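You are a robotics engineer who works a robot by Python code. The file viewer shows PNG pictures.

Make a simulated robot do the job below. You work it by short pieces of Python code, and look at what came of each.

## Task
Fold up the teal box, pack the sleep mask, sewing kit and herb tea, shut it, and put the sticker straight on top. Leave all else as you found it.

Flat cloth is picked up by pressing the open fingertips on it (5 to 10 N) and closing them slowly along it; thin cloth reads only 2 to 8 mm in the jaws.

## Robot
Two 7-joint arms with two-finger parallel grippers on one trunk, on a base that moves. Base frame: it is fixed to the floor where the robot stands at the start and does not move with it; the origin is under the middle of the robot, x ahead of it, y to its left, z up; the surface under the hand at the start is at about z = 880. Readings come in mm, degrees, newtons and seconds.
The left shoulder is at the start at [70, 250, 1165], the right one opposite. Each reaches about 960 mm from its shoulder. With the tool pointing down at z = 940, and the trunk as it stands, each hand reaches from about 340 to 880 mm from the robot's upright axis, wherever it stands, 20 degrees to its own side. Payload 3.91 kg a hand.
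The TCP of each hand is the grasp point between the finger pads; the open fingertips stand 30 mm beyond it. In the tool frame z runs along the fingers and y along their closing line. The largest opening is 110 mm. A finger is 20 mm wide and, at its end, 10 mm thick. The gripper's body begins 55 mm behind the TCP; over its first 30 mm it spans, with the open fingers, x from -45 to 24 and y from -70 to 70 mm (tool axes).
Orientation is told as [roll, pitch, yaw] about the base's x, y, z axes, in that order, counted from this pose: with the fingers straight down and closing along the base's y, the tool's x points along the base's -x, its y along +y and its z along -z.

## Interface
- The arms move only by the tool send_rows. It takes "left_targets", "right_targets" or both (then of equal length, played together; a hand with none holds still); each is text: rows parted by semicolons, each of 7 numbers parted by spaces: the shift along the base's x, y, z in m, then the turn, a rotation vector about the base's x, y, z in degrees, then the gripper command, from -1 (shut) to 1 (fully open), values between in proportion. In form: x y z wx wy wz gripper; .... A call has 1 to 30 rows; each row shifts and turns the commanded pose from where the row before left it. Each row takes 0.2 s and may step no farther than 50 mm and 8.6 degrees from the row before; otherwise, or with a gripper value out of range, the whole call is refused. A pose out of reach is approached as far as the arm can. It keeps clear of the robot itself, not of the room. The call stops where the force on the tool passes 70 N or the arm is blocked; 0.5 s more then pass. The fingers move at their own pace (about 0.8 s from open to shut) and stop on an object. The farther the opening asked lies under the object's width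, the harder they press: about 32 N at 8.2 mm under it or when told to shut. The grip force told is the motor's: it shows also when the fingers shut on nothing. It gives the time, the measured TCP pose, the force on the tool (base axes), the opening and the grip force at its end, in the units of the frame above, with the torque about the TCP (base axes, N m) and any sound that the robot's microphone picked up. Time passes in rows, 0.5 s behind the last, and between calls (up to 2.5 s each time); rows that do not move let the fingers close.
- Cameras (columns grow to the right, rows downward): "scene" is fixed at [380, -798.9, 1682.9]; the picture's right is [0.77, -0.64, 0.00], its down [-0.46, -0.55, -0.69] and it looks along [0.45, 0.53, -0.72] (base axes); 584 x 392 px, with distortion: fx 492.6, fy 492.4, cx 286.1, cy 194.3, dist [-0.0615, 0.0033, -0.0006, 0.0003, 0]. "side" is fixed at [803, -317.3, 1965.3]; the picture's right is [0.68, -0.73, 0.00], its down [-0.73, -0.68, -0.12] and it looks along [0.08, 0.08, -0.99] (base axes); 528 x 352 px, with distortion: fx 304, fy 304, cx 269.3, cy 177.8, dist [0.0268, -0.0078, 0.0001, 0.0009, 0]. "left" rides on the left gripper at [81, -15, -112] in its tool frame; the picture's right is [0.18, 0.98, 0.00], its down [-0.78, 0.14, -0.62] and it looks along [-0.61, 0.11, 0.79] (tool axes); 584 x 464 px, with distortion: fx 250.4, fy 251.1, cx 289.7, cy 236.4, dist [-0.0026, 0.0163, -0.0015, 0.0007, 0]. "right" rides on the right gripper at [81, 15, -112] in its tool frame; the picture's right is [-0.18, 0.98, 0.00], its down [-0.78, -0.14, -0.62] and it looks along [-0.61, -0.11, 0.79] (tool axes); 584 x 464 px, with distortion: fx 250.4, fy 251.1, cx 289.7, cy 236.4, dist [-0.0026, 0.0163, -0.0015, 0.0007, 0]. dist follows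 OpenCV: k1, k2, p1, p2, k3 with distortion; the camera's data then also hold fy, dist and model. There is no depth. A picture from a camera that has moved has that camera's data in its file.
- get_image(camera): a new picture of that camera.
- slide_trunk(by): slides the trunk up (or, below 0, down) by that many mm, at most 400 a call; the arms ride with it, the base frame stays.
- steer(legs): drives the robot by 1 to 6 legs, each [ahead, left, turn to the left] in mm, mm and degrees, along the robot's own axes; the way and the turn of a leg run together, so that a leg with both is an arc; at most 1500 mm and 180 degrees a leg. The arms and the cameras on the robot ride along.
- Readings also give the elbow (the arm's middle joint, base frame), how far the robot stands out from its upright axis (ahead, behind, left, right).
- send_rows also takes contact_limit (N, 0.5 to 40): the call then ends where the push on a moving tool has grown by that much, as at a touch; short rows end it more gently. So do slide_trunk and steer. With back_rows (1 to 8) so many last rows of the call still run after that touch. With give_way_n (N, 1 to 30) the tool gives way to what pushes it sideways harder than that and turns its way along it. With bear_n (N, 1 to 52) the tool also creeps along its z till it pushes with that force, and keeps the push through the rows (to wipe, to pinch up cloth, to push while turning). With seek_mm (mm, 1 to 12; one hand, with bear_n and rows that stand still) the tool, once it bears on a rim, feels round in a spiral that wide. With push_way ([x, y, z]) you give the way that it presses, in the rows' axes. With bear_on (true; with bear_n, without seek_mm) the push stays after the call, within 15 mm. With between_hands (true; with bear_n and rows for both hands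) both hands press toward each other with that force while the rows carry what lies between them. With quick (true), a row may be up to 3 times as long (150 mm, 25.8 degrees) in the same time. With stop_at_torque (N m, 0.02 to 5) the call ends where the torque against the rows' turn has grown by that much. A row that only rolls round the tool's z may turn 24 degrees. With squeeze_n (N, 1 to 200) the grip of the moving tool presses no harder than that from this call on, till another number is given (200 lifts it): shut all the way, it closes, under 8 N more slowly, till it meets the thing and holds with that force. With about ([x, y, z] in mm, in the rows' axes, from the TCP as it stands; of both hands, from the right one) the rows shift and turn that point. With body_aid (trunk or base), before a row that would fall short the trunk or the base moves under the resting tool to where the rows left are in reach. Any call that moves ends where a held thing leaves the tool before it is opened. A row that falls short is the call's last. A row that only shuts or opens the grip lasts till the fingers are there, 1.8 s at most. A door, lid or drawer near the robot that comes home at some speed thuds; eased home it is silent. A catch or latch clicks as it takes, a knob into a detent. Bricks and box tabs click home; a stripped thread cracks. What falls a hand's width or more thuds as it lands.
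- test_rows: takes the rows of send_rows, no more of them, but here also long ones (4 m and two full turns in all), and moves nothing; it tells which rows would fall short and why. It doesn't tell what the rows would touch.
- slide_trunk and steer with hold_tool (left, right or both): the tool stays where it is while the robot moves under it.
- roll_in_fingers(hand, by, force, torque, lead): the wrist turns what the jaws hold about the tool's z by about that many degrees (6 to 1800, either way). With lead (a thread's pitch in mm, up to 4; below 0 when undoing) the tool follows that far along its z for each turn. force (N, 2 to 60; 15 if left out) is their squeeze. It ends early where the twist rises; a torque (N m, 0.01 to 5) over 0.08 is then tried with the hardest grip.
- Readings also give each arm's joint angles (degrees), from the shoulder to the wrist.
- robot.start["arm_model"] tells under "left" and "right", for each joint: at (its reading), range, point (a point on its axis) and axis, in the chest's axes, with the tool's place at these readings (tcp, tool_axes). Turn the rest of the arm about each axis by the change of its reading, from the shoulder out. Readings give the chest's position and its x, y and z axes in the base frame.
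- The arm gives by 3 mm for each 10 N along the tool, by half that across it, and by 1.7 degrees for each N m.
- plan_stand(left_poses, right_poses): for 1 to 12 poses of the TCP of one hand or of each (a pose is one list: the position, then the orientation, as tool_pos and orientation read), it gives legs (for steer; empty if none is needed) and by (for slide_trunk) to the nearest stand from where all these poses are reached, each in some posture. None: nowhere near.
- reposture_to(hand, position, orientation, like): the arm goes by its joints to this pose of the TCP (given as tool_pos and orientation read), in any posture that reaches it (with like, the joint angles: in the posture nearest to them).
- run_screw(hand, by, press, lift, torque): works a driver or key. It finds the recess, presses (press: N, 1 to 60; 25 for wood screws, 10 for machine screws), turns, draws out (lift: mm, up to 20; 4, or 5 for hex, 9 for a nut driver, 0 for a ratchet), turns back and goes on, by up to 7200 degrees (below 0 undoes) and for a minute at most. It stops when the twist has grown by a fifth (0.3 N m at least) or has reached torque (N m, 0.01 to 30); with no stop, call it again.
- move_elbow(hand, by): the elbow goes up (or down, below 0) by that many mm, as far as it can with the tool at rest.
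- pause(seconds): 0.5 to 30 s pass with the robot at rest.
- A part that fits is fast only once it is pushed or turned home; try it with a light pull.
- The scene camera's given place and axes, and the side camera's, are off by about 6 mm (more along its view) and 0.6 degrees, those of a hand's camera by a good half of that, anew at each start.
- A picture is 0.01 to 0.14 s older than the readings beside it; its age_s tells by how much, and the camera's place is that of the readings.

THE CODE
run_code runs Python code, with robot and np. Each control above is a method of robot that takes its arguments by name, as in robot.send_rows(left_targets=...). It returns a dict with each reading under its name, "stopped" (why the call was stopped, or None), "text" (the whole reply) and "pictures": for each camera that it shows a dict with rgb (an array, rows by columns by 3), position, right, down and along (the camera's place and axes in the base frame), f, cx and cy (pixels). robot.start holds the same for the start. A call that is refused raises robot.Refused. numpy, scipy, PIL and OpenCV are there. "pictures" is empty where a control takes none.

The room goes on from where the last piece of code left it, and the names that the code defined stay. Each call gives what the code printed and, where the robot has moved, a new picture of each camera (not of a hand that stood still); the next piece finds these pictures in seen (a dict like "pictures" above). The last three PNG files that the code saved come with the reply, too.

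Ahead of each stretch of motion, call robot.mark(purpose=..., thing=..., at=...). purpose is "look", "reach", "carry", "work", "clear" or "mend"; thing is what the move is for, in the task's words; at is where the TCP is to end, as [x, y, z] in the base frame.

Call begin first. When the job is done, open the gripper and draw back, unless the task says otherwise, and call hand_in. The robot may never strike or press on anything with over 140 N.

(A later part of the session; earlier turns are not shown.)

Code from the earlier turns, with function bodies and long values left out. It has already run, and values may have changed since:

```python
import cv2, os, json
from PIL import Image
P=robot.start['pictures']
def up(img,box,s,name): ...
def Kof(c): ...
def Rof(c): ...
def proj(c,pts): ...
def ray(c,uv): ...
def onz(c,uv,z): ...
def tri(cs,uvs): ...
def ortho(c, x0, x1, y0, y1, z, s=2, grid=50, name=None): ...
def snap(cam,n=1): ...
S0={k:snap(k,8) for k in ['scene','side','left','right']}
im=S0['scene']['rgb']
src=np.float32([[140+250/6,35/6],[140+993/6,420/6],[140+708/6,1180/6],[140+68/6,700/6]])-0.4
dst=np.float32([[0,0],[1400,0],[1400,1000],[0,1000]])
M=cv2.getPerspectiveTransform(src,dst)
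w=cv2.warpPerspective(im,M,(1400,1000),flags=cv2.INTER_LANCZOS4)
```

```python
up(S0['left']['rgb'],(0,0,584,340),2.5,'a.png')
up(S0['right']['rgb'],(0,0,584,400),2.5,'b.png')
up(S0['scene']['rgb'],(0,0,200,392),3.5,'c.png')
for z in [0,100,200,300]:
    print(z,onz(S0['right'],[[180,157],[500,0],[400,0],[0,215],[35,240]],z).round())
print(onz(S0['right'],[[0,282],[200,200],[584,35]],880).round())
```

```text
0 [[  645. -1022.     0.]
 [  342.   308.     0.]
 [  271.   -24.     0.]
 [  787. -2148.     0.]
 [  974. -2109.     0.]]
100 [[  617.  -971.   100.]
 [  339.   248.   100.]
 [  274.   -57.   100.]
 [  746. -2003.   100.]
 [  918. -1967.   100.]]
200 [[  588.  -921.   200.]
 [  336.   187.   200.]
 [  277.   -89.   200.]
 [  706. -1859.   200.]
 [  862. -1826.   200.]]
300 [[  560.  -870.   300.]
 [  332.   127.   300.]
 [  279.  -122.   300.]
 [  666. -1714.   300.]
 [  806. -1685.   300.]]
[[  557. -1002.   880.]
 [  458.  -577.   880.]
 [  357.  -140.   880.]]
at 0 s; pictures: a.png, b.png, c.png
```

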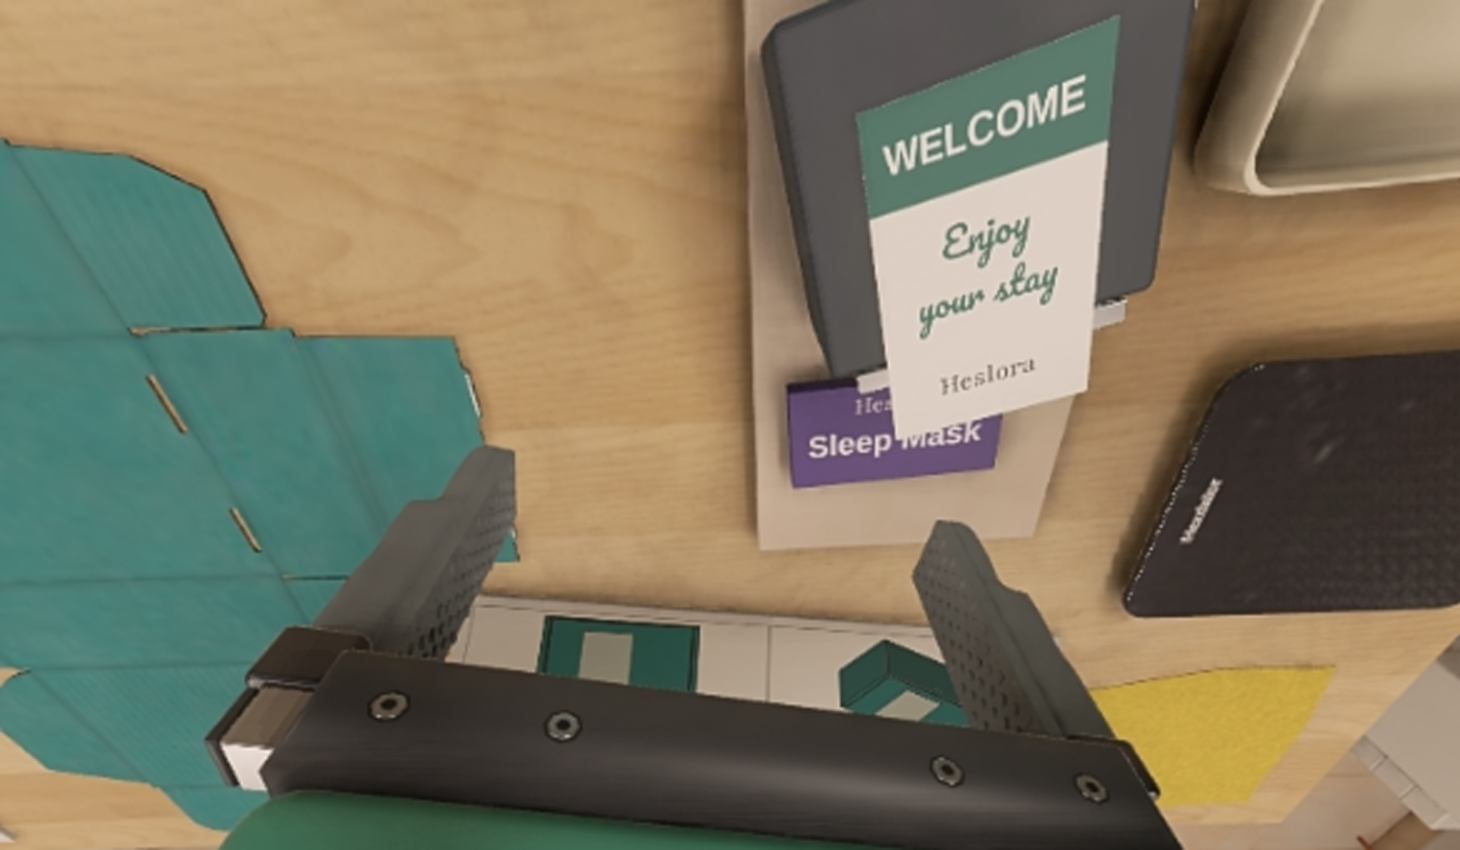

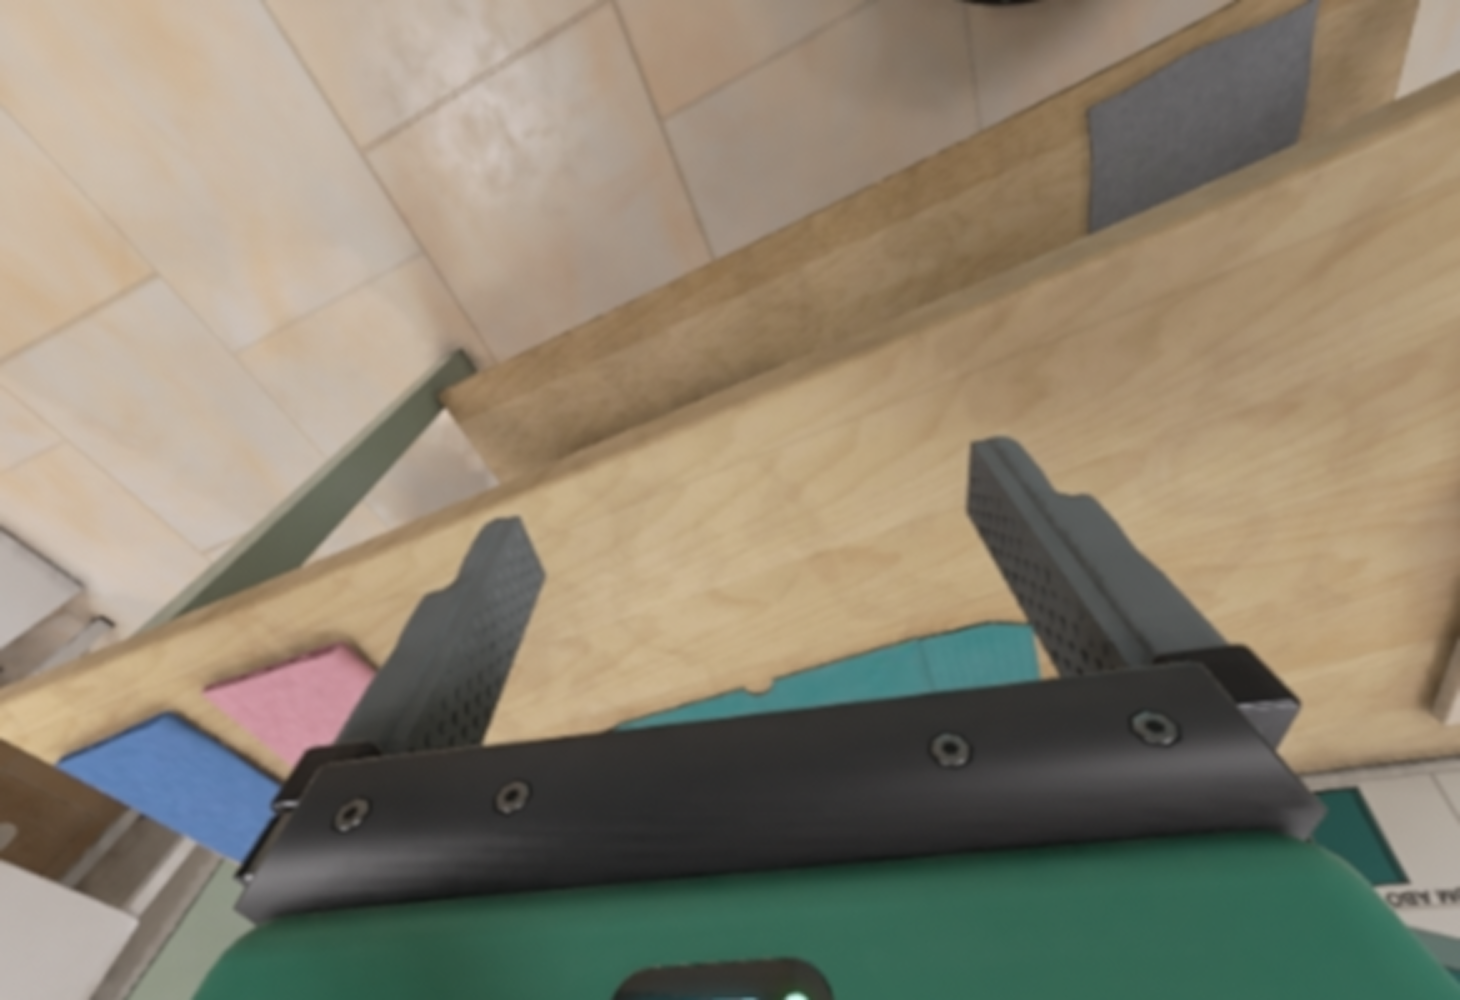

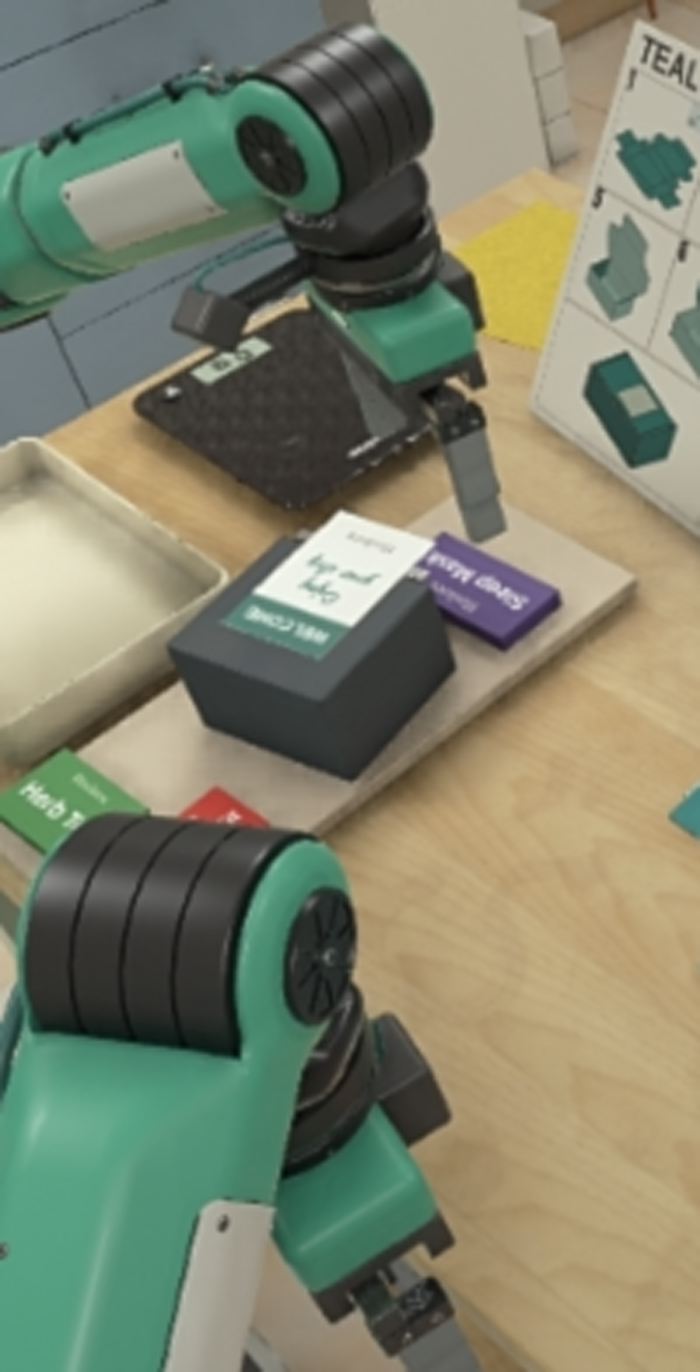

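```python
from scipy.spatial.transform import Rotation as Rot
def Rz(a):
    a=np.radians(a);return np.array([[np.cos(a),-np.sin(a),0],[np.sin(a),np.cos(a),0],[0,0,1.]])
class Fr:
    def __init__(s,o,a): s.o=np.array(o,float);s.a=a;s.R=Rz(a)
    def w(s,p): return np.asarray(p,float)@s.R.T+s.o
    def l(s,p): return (np.asarray(p,float)-s.o)@s.R
    def cam(s,c):
        d=dict(c);d['position']=s.l(c['position'])
        for k in ['right','down','along']: d[k]=np.asarray(c[k])@s.R
        return d
B0=Fr([778,-418,880],12.7)
ortho(B0.cam(S0['scene']),-180,400,-310,310,2,2.2,50,'a.png')
ortho(B0.cam(S0['side']),-180,400,-310,310,2,2.2,50,'b.png')
ortho(B0.cam(S0['side']),-400,420,-600,700,2,1.1,50,'c.png');
```

```text
at 0 s; pictures: a.png, b.png, c.png
```

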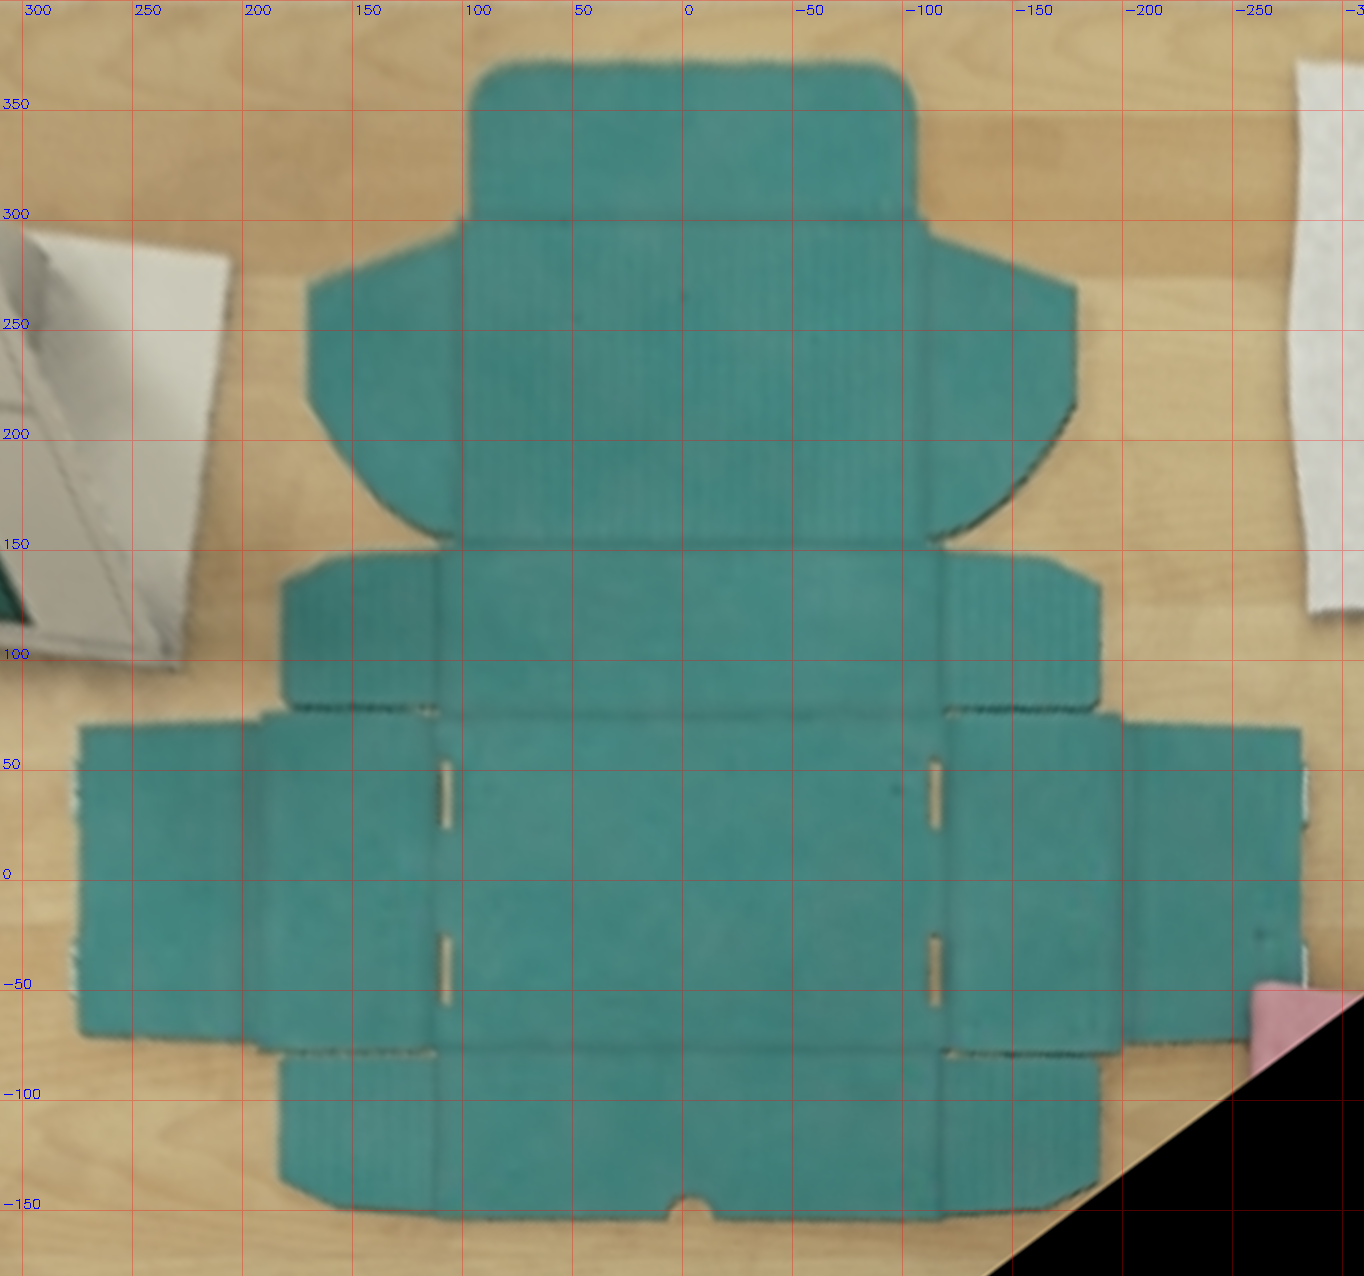

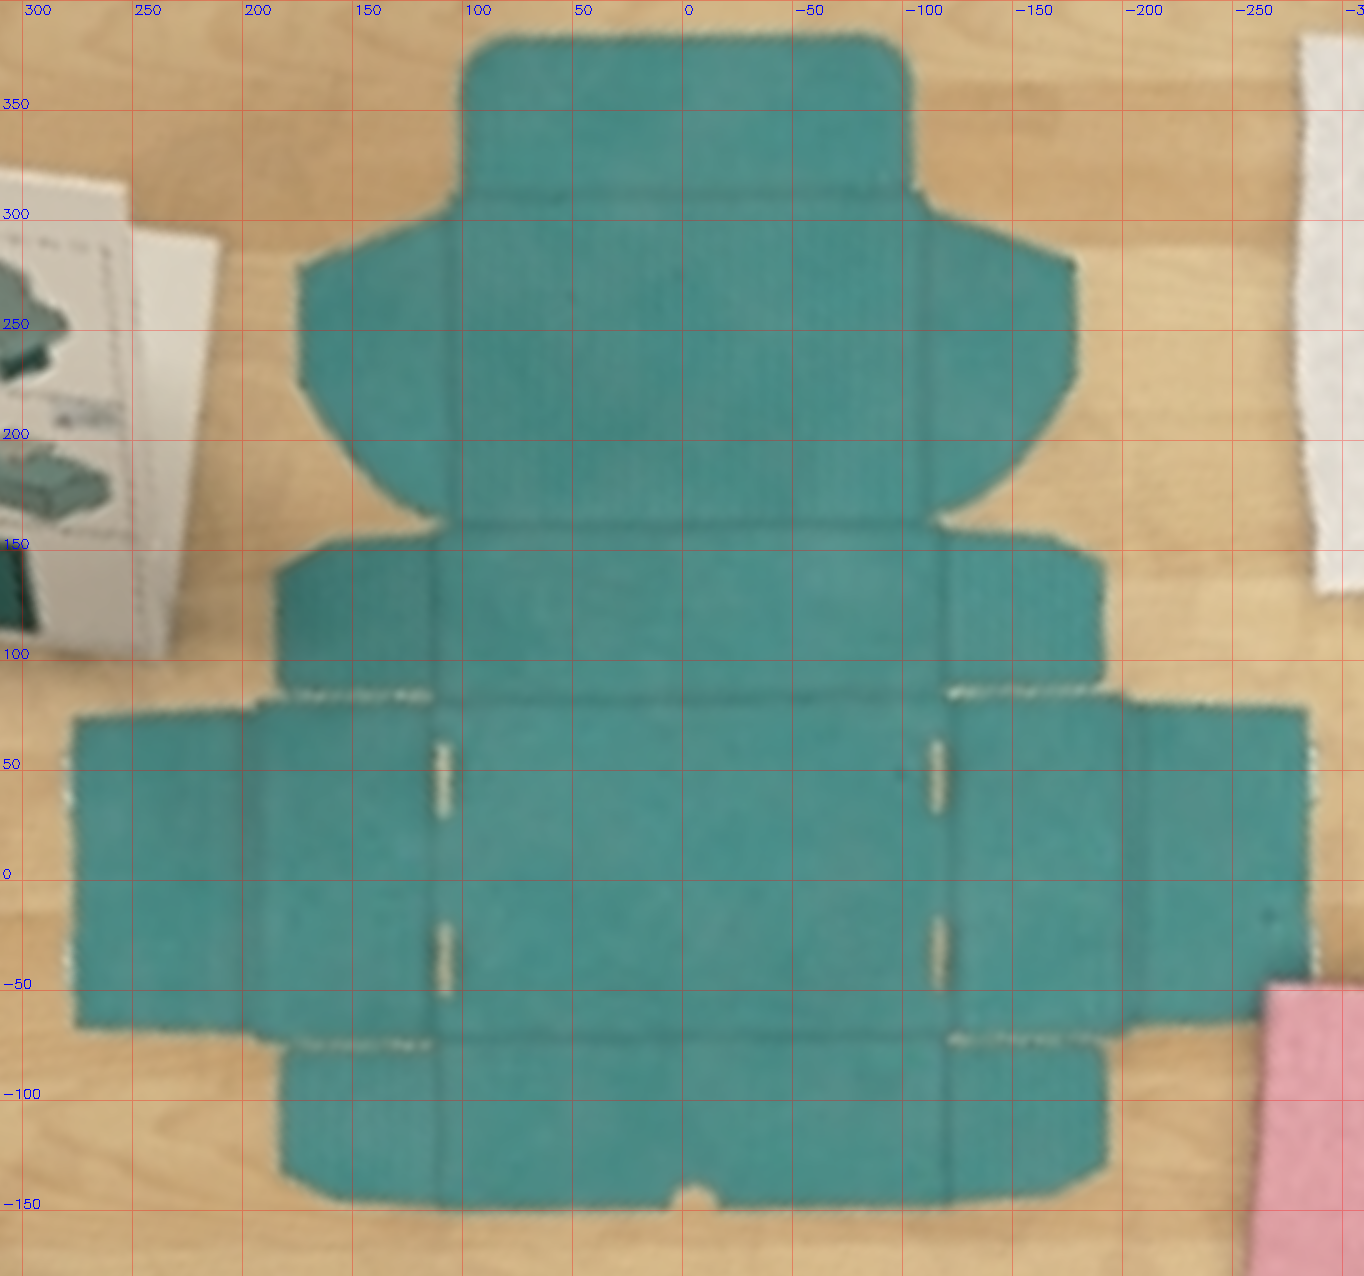

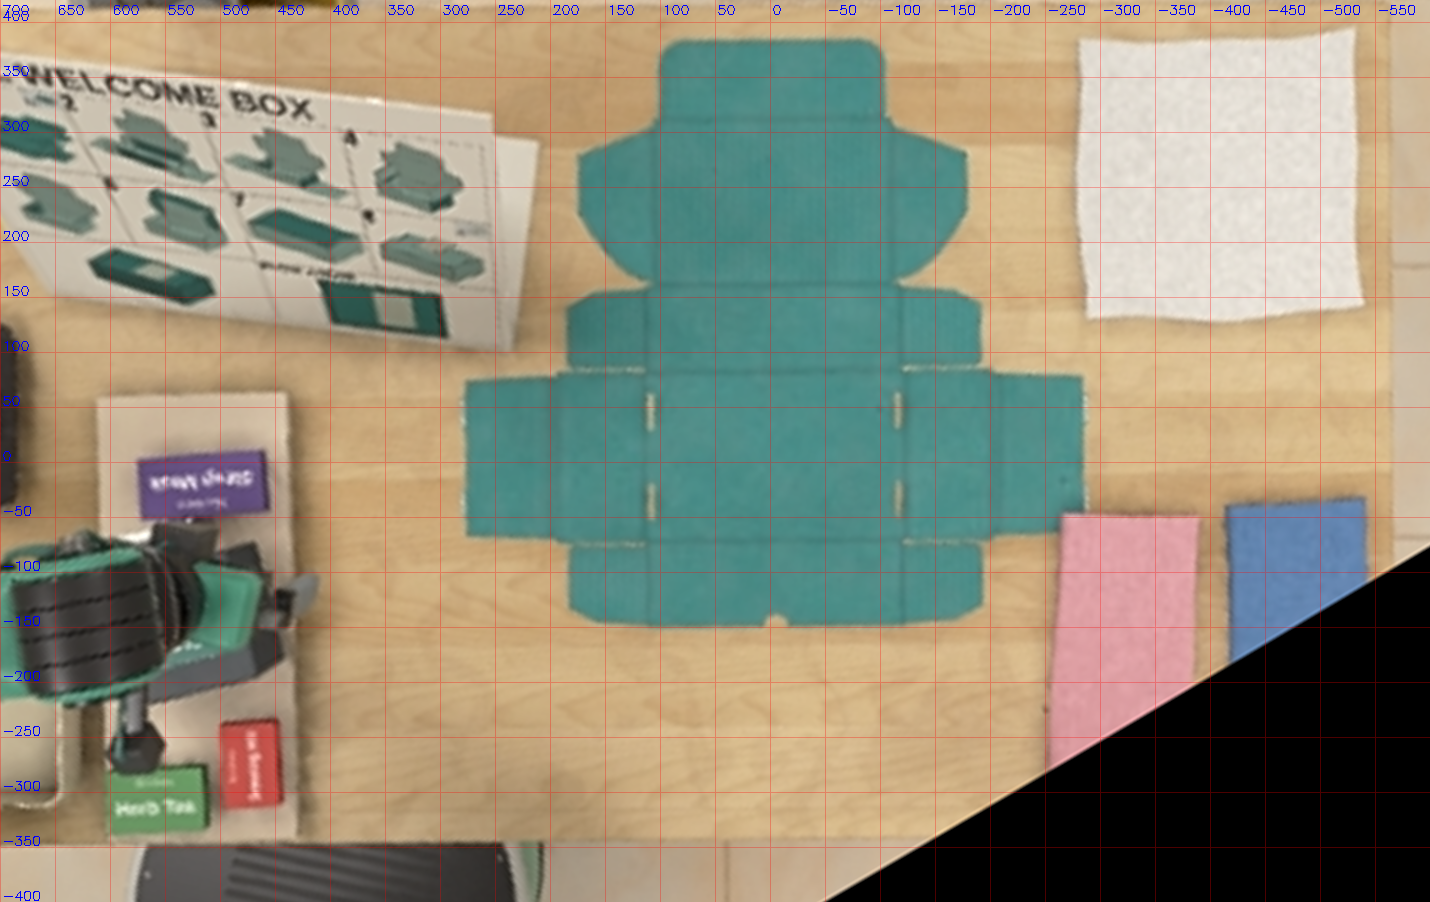

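```python
R0=np.diag([-1.,1,-1])
ST=dict(robot.start)
GR={'left':1.0,'right':1.0}
def upd(r):
    for k,v in r.items():
        if k not in('pictures',): ST[k]=v
    return r
def pose(h):
    return np.array(ST[h+'_tool_pos'],float), Rot.from_euler('xyz',ST[h+'_orientation'],degrees=True).as_matrix()@R0
def rpy(R): return Rot.from_matrix(R@R0.T).as_euler('xyz',degrees=True)
def tip(h):
    p,R=pose(h);return p+30*R[:,2]
def g_of(w): return float(np.clip(w/55.-1,-1,1))
def brief(r,F=None):
    F=F or B0
    print('t',r.get('t'),'stopped:',r.get('stopped'))
    for h in('left','right'):
        if h+'_tool_pos' in r:
            p,R=pose(h)
            print(' ',h,'tip',F.l(p+30*R[:,2]).round(1),'z-axis',(R[:,2]@F.R).round(2),'y-axis',(R[:,1]@F.R).round(2),'F',(np.array(r[h+'_wrist_force'])@F.R).round(1),'w',r[h+'_width'],'gf',r[h+'_grip_force'],'q',np.round(r[h+'_joint angles']).astype(int).tolist(),'elb',F.l(r[h+'_elbow']).round())
    known=('t:','left_','right_','trunk travel','stands out','chest')
    for line in r['text'].split('\n'):
        if not line.startswith(known): print('  |',line)
tgt=B0.w([-700,90,0]);print(tgt)
d=Rz(-(0.3+12.7)/2).dot([tgt[0]+1.7,tgt[1]-1.5,0]);print(d)
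pl=B0.w([-83,62,225])
robot.mark(purpose='reach',thing='teal box',at=[float(x) for x in pl])
r=upd(robot.steer(legs=[[float(d[0]),float(d[1]),12.4]]))
print(r['text']);brief(r)
print(B0.l(list(r['robot x, y, heading'][:2])+[880]))
```

```text
[  75.33966085 -484.09423409  880.        ]
[  21.5736109  -491.19390147    0.        ]
t: 3.5
left_tool_pos: [682.2, -375.4, 1103.6]
left_orientation: [0.1, 0.1, 12.4]
left_wrist_force: [-0.6, 0.4, 0.7]
left_moment: [0.01, -0.04, 0.01]
left_width: 109.9
left_grip_force: 0.0
left_joint angles: [85.3, 6.4, -62.3, 78.0, 78.8, -115.4, 68.0]
left_elbow: [471.0, -110.2, 1142.3]
right_tool_pos: [540.5, -817.4, 1086.7]
right_orientation: [0.1, 0.1, 12.3]
right_wrist_force: [0.8, -0.5, 0.3]
right_moment: [0.0, -0.01, 0.04]
right_width: 110.0
right_grip_force: 0.0
right_joint angles: [34.4, 80.8, -9.0, 127.7, -80.0, 114.8, -136.6]
right_elbow: [331.4, -1083.8, 1120.0]
trunk travel left (down, up): [-600.0, 340.0]
robot x, y, heading: [71.6, -478.0, 12.2]
stands out: [670.0, 290.0, 356.0, 726.0]
chest position: [78.3, -478.6, 1164.1]
chest axes: [[0.9773, 0.212, -0.0035], [-0.212, 0.9773, 0.0016], [0.0038, -0.0008, 1.0]]
t 3.5 stopped: None
  left tip [-84.1  62.7 193.6] z-axis [-0.  0. -1.] y-axis [0.01 1.   0.  ] F [-0.5  0.5  0.7] w 109.9 gf 0.0 q [85, 6, -62, 78, 79, -115, 68] elb [-232.  368.  262.]
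  right tip [-319.5 -337.4  176.7] z-axis [-0.  0. -1.] y-axis [0.01 1.   0.  ] F [ 0.7 -0.7  0.3] w 110.0 gf 0.0 q [34, 81, -9, 128, -80, 115, -137] elb [-582. -551.  240.]
  | robot x, y, heading: [71.6, -478.0, 12.2]
[-702.3083741    96.76728612    0.        ]
at 4 s; pictures: scene, right, left, side
```

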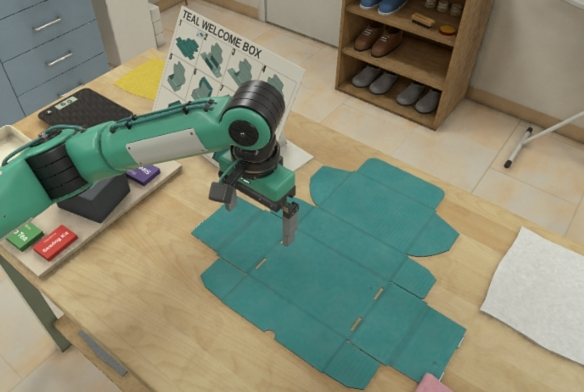

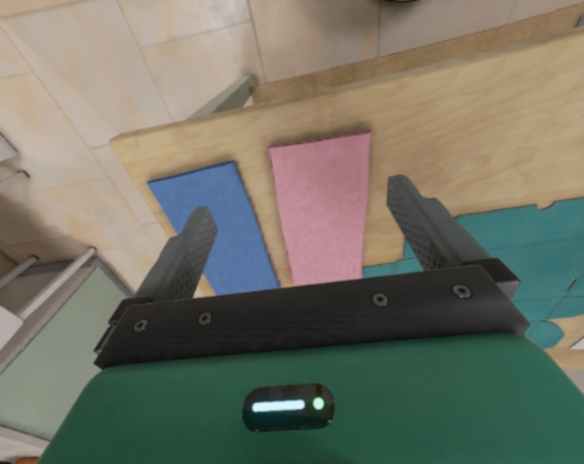

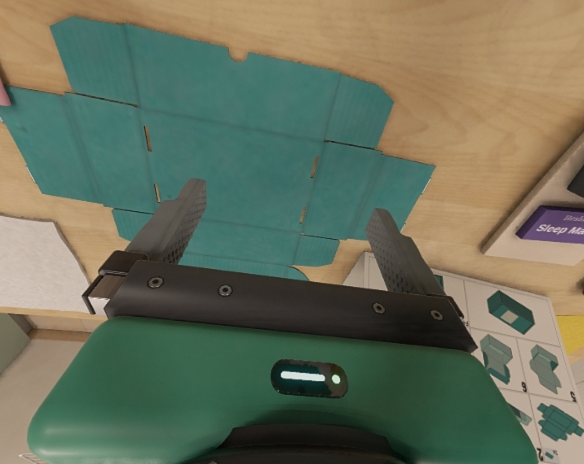

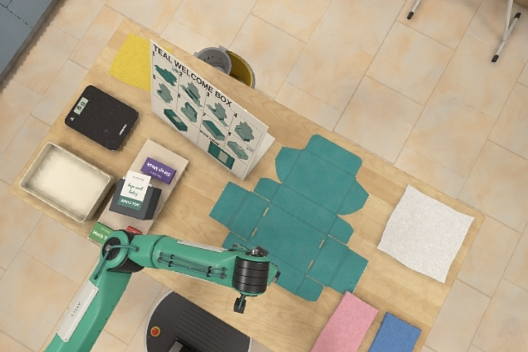

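```python
S1={k:snap(k,6) for k in ['scene','side','left','right']}
ortho(B0.cam(S1['left']),-180,200,-310,310,2,2.2,50,'a.png')
ortho(B0.cam(S1['right']),-400,0,-600,100,2,2,50,'b.png')
up(S1['left']['rgb'],(0,0,460,280),3,'c.png')
```

```text
at 4 s; pictures: a.png, b.png, c.png
```

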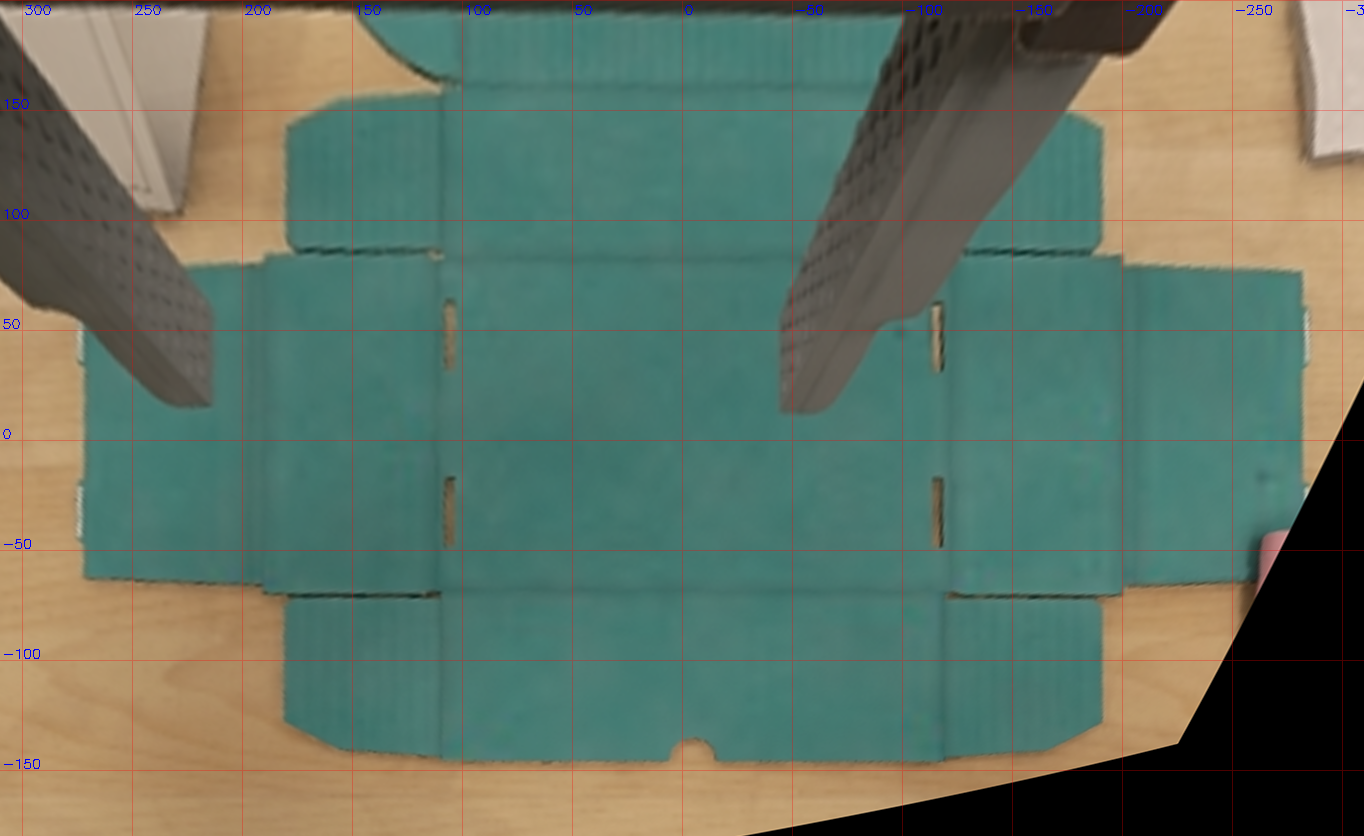

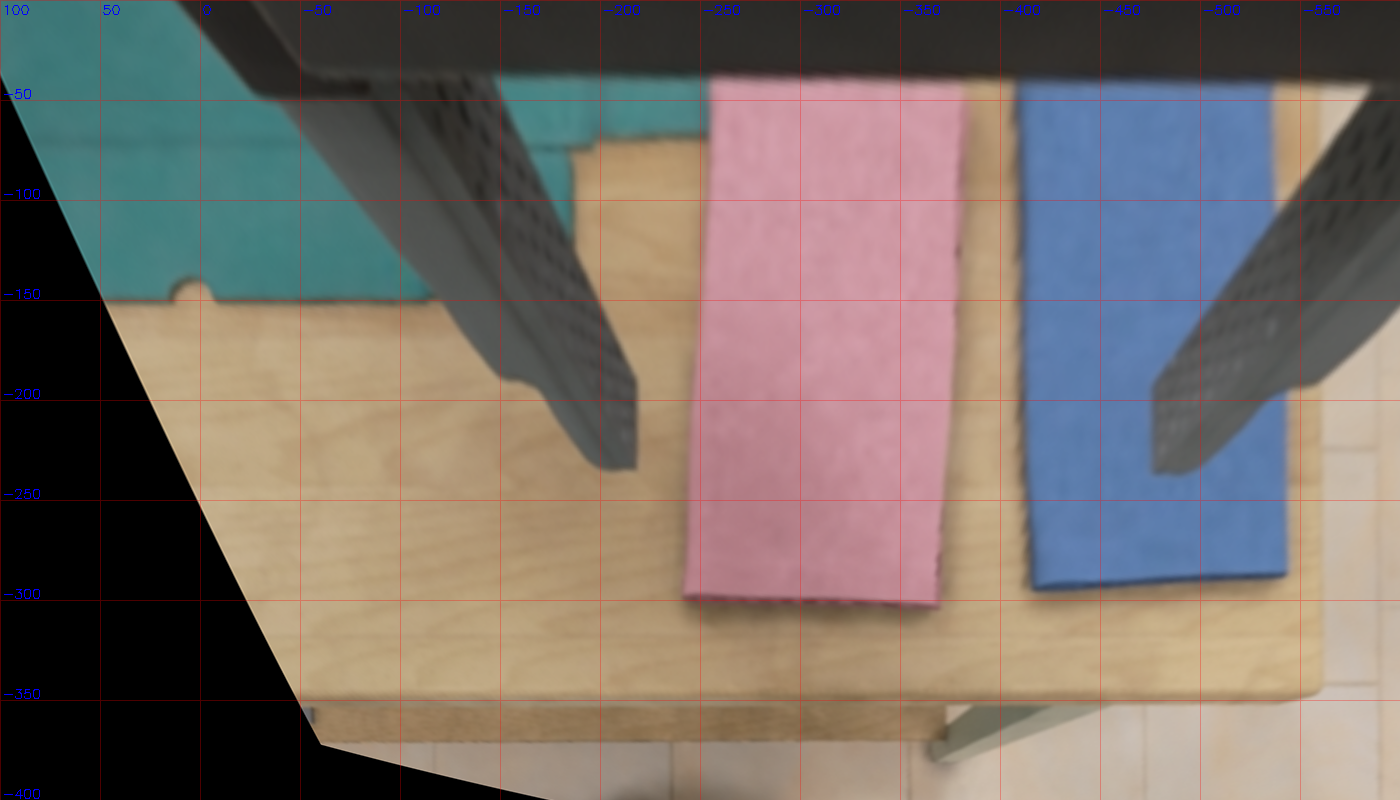

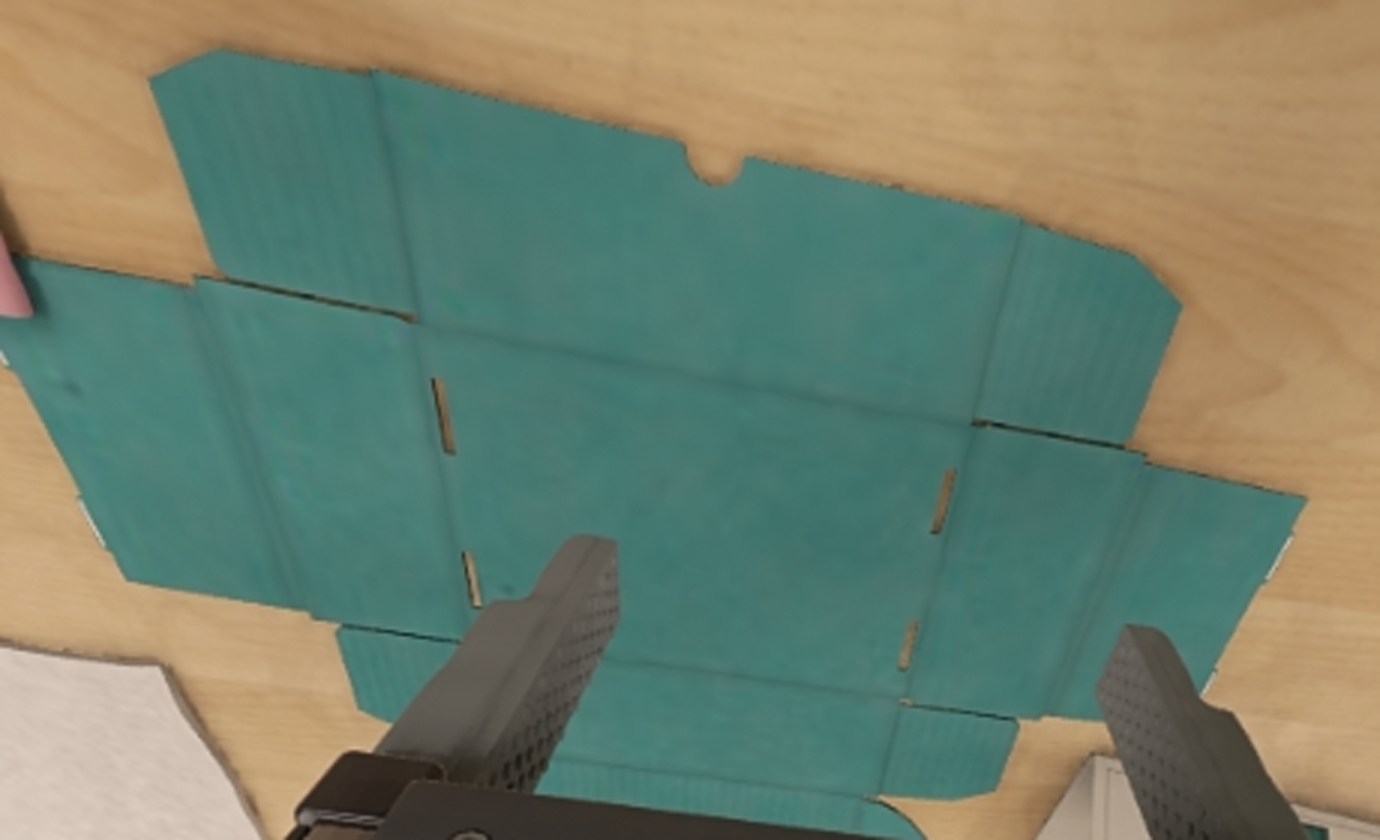

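```python
def crop_marks(c,box,s,pts=None,lines=None,tick=10):
    x0,y0,x1,y1=box
    im=cv2.resize(c['rgb'][y0:y1,x0:x1],None,fx=s,fy=s,interpolation=cv2.INTER_CUBIC).copy()
    f=lambda uv:(int(round((uv[0]-x0+.5)*s-.5)),int(round((uv[1]-y0+.5)*s-.5)))
    if pts is not None:
        for uv in proj(c,pts):
            if np.isfinite(uv).all(): cv2.circle(im,f(uv),2,(255,0,0),-1)
    if lines is not None:
        for L in lines:
            uv=proj(c,L)
            for a,b in zip(uv[:-1],uv[1:]):
                if np.isfinite(a).all() and np.isfinite(b).all() and max(abs(a).max(),abs(b).max())<3000: cv2.line(im,f(a),f(b),(255,0,0),1,cv2.LINE_AA)
    if tick:
        for x in range((x0//tick+1)*tick,x1,tick):
            p=f((x,y0));cv2.line(im,(p[0],0),(p[0],6),(255,255,0),1);cv2.putText(im,str(x),(p[0]-12,18),0,.35,(255,255,0),1)
        for y in range((y0//tick+1)*tick,y1,tick):
            p=f((x0,y));cv2.line(im,(0,p[1]),(6,p[1]),(255,255,0),1);cv2.putText(im,str(y),(8,p[1]+4),0,.35,(255,255,0),1)
    return im
ims=[]
for h in['left','right']:
    p,R=pose(h)
    pts=[p+R@np.array([x,sy*y,z]) for x in(10,-10) for sy in(1,-1) for y in(55,65) for z in (30,0)]
    c=S1[h]
    bx={'left':[(160,165,230,235),(355,195,425,265)],'right':[(160,195,230,265),(370,160,440,230)]}[h]
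    ims.append(np.hstack([crop_marks(c,b,9,pts) for b in bx]))
    print(h,(R.T@(c['position']-p)).round(1),(Rof(c)@R).round(4))
Image.fromarray(np.vstack(ims)).save('a.png')
```

```text
left [  79.5  -14.8 -113.5] [[ 1.756e-01  9.845e-01 -2.000e-04]
 [-7.762e-01  1.383e-01 -6.152e-01]
 [-6.055e-01  1.082e-01  7.884e-01]]
right [  81.8   14.9 -112.3] [[-0.178   0.9841  0.0011]
 [-0.7761 -0.1398 -0.6149]
 [-0.6049 -0.1104  0.7886]]
at 4 s; pictures: a.png
```

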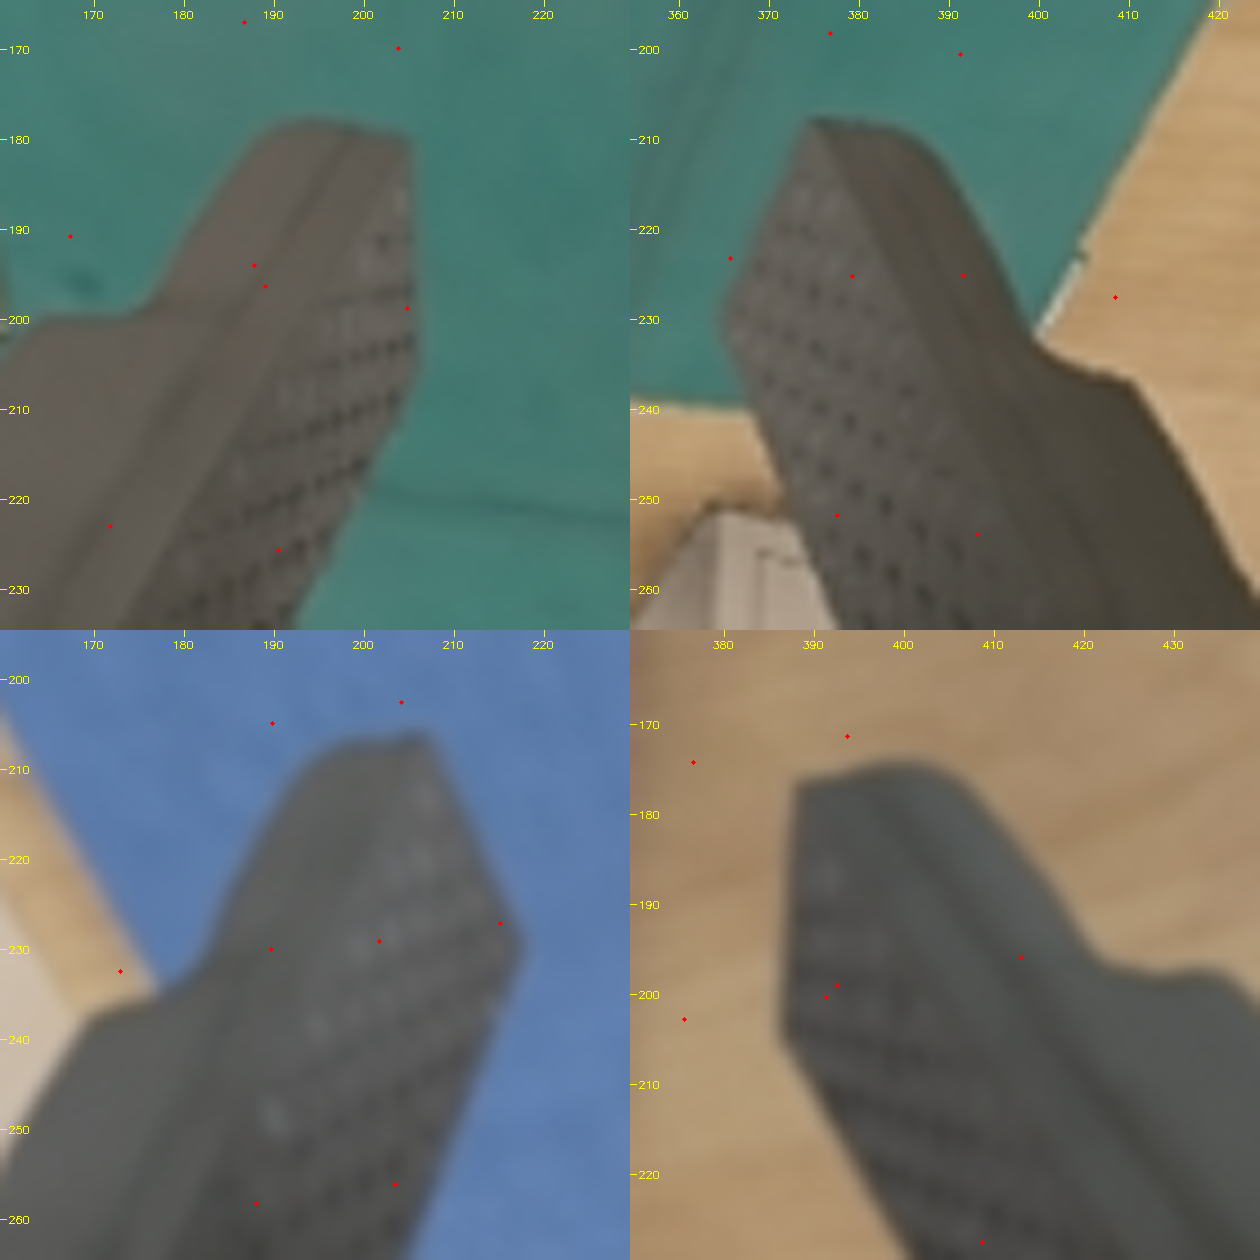

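```python
from scipy.spatial.transform import Slerp
def RM(zdir,ydir):
    z=np.array(zdir,float);z/=np.linalg.norm(z)
    y=np.array(ydir,float);y-=z*(y@z);y/=np.linalg.norm(y)
    return np.stack([np.cross(y,z),y,z],1)
DOWN=RM([0,0,-1],[0,1,0])
def plan(h,wps,F,step=40,rstep=8.0,start=None):
    """wps: (tip xyz in F, R in F or None, width or None[, step]) -> list of (tcp,R,g) in base frame"""
    p,R=start if start is not None else pose(h); g=GR[h]; out=[]
    t=p+30*R[:,2]
    for wp in wps:
        t1=F.w(wp[0]) if wp[0] is not None else t
        R1=F.R@wp[1] if wp[1] is not None else R
        g1=g_of(wp[2]) if wp[2] is not None else g
        st=wp[3] if len(wp)>3 else step
        ang=np.degrees(Rot.from_matrix(R1@R.T).magnitude())
        n=max(1,int(np.ceil(np.linalg.norm(t1-t)/st-1e-6)),int(np.ceil(ang/rstep-1e-6)))
        sl=Slerp([0,1],Rot.from_matrix([R,R1]))
        for i in range(1,n+1):
            Ri=sl(i/n).as_matrix();ti=t+(t1-t)*i/n
            out.append((ti-30*Ri[:,2],Ri,g1))
        t,R,g=t1,R1,g1
    return out
def rows_of(h,seq,n=None,start=None):
    p,R=start if start is not None else pose(h);rows=[]
    seq=list(seq)
    if n: seq+= [seq[-1]]*(n-len(seq))
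    for q,Q,g in seq:
        rows.append(list((q-p)/1000)+list(Rot.from_matrix(Q@R.T).as_rotvec(degrees=True))+[g]);p,R=q,Q
    return rows
def txt(rows): return '; '.join(' '.join('%.5f'%v for v in r) for r in rows)
def go(left=None,right=None,F=None,step=40,rstep=8.0,test=False,quiet=False,**kw):
    F=F or B0
    seqs={h:plan(h,w,F,step,rstep) for h,w in(('left',left),('right',right)) if w}
    n=max(len(s) for s in seqs.values())
    rows={h:rows_of(h,s,n) for h,s in seqs.items()}
    if test:
        k=max(1,int(np.ceil(n/30)))
        if k>1:
            rows={h:rows_of(h,(s+[s[-1]]*(n-len(s)))[::-1][::k][::-1]) for h,s in seqs.items()}
        r=robot.test_rows(**{h+'_targets':txt(v) for h,v in rows.items()});print(n,'rows:',r['text']);return r
    for i in range(0,n,30):
        r=upd(robot.send_rows(**{h+'_targets':txt(v[i:i+30]) for h,v in rows.items()},**kw))
        for h in rows: GR[h]=rows[h][min(i+29,n-1)][6]
        if r['stopped']: break
    if not quiet: brief(r,F)
    return r
def rel(h,steps,F=None,w=None,quiet=False,**kw):
    """steps: list of (dx,dy,dz[,wx,wy,wz]) in mm/deg in F"""
    F=F or B0
    if w is not None: GR[h]=g_of(w)
    rows=[list(F.R@np.array(s[:3],float)/1000)+list(F.R@np.array(s[3:6] if len(s)>3 else [0,0,0],float))+[GR[h]] for s in steps]
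    r=upd(robot.send_rows(**{h+'_targets':txt(rows)},**kw))
    if not quiet: brief(r,F)
    return r
def mark(purpose,thing,tipF,F=None,R=None):
    F=F or B0
    z=(F.R@R)[:,2] if R is not None else np.array([0,0,-1.])
    robot.mark(purpose=purpose,thing=thing,at=[round(float(x),1) for x in F.w(tipF)-30*z])
upd(robot.pause(seconds=0.5)) if False else None
go(left=[([10,53,70],DOWN,70),([29,51,18],DOWN,70,25)],test=True)
mark('reach','teal box',[29,51,2])
r=go(left=[([10,53,70],DOWN,70),([29,51,18],DOWN,70,25)])
S2={'left':snap('left',4)}
```

```text
7 rows: every row is in reach
t 6.1 stopped: None
  left tip [28.1 52.6 19.7] z-axis [ 0.  0. -1.] y-axis [-0.  1.  0.] F [-0.1  0.4  0.4] w 70.0 gf 0.2 q [82, 0, -80, 50, 76, -92, 49] elb [-234.  322.  231.]
  right tip [-319.7 -337.4  176.7] z-axis [-0.  0. -1.] y-axis [0.01 1.   0.  ] F [ 0.3 -0.2 -0.3] w 110.0 gf 0.0 q [33, 81, -8, 128, -80, 115, -137] elb [-584. -547.  241.]
  | left joints allow a turn about the tool's z of: [220.0, -120.0]
  | robot x, y, heading: [71.6, -478.0, 12.2]
at 6 s; pictures: scene, left, side
```

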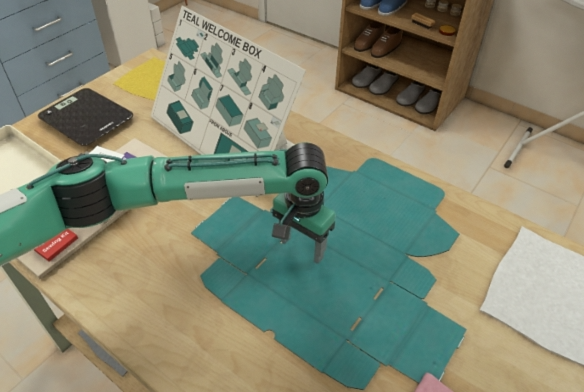

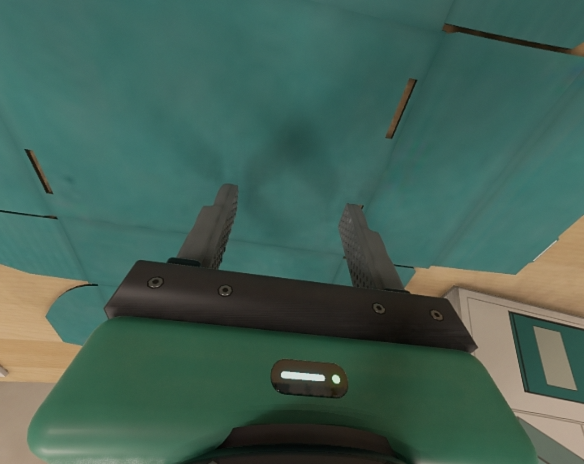

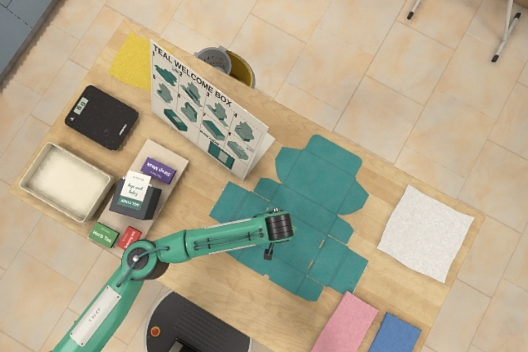

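```python
r=rel('left',[(0,0,-4)]*7,contact_limit=4)
S2b={'left':snap('left',4)}
```

```text
t 7.9 stopped: stopped in row 6 (left hand): the force on the tool changed by as much as was asked; the commanded pose now lies on the row's line, as far along as the tool got
  left tip [28.2 52.1  2.8] z-axis [ 0. -0. -1.] y-axis [0. 1. 0.] F [0.5 0.4 0.7] w 70.0 gf 0.2 q [80, 0, -80, 49, 76, -91, 49] elb [-232.  320.  224.]
  right tip [-319.6 -337.6  176.6] z-axis [-0.  0. -1.] y-axis [0.01 1.   0.  ] F [-0.6 -0.1 -0.3] w 110.0 gf 0.0 q [33, 80, -8, 128, -80, 115, -137] elb [-582. -547.  239.]
  | left joints allow a turn about the tool's z of: [220.0, -120.0]
  | robot x, y, heading: [71.6, -478.0, 12.2]
  | stopped in row 6 (left hand): the force on the tool changed by as much as was asked; the commanded pose now lies on the row's line, as far along as the tool got
at 8 s; pictures: scene, left, side
```

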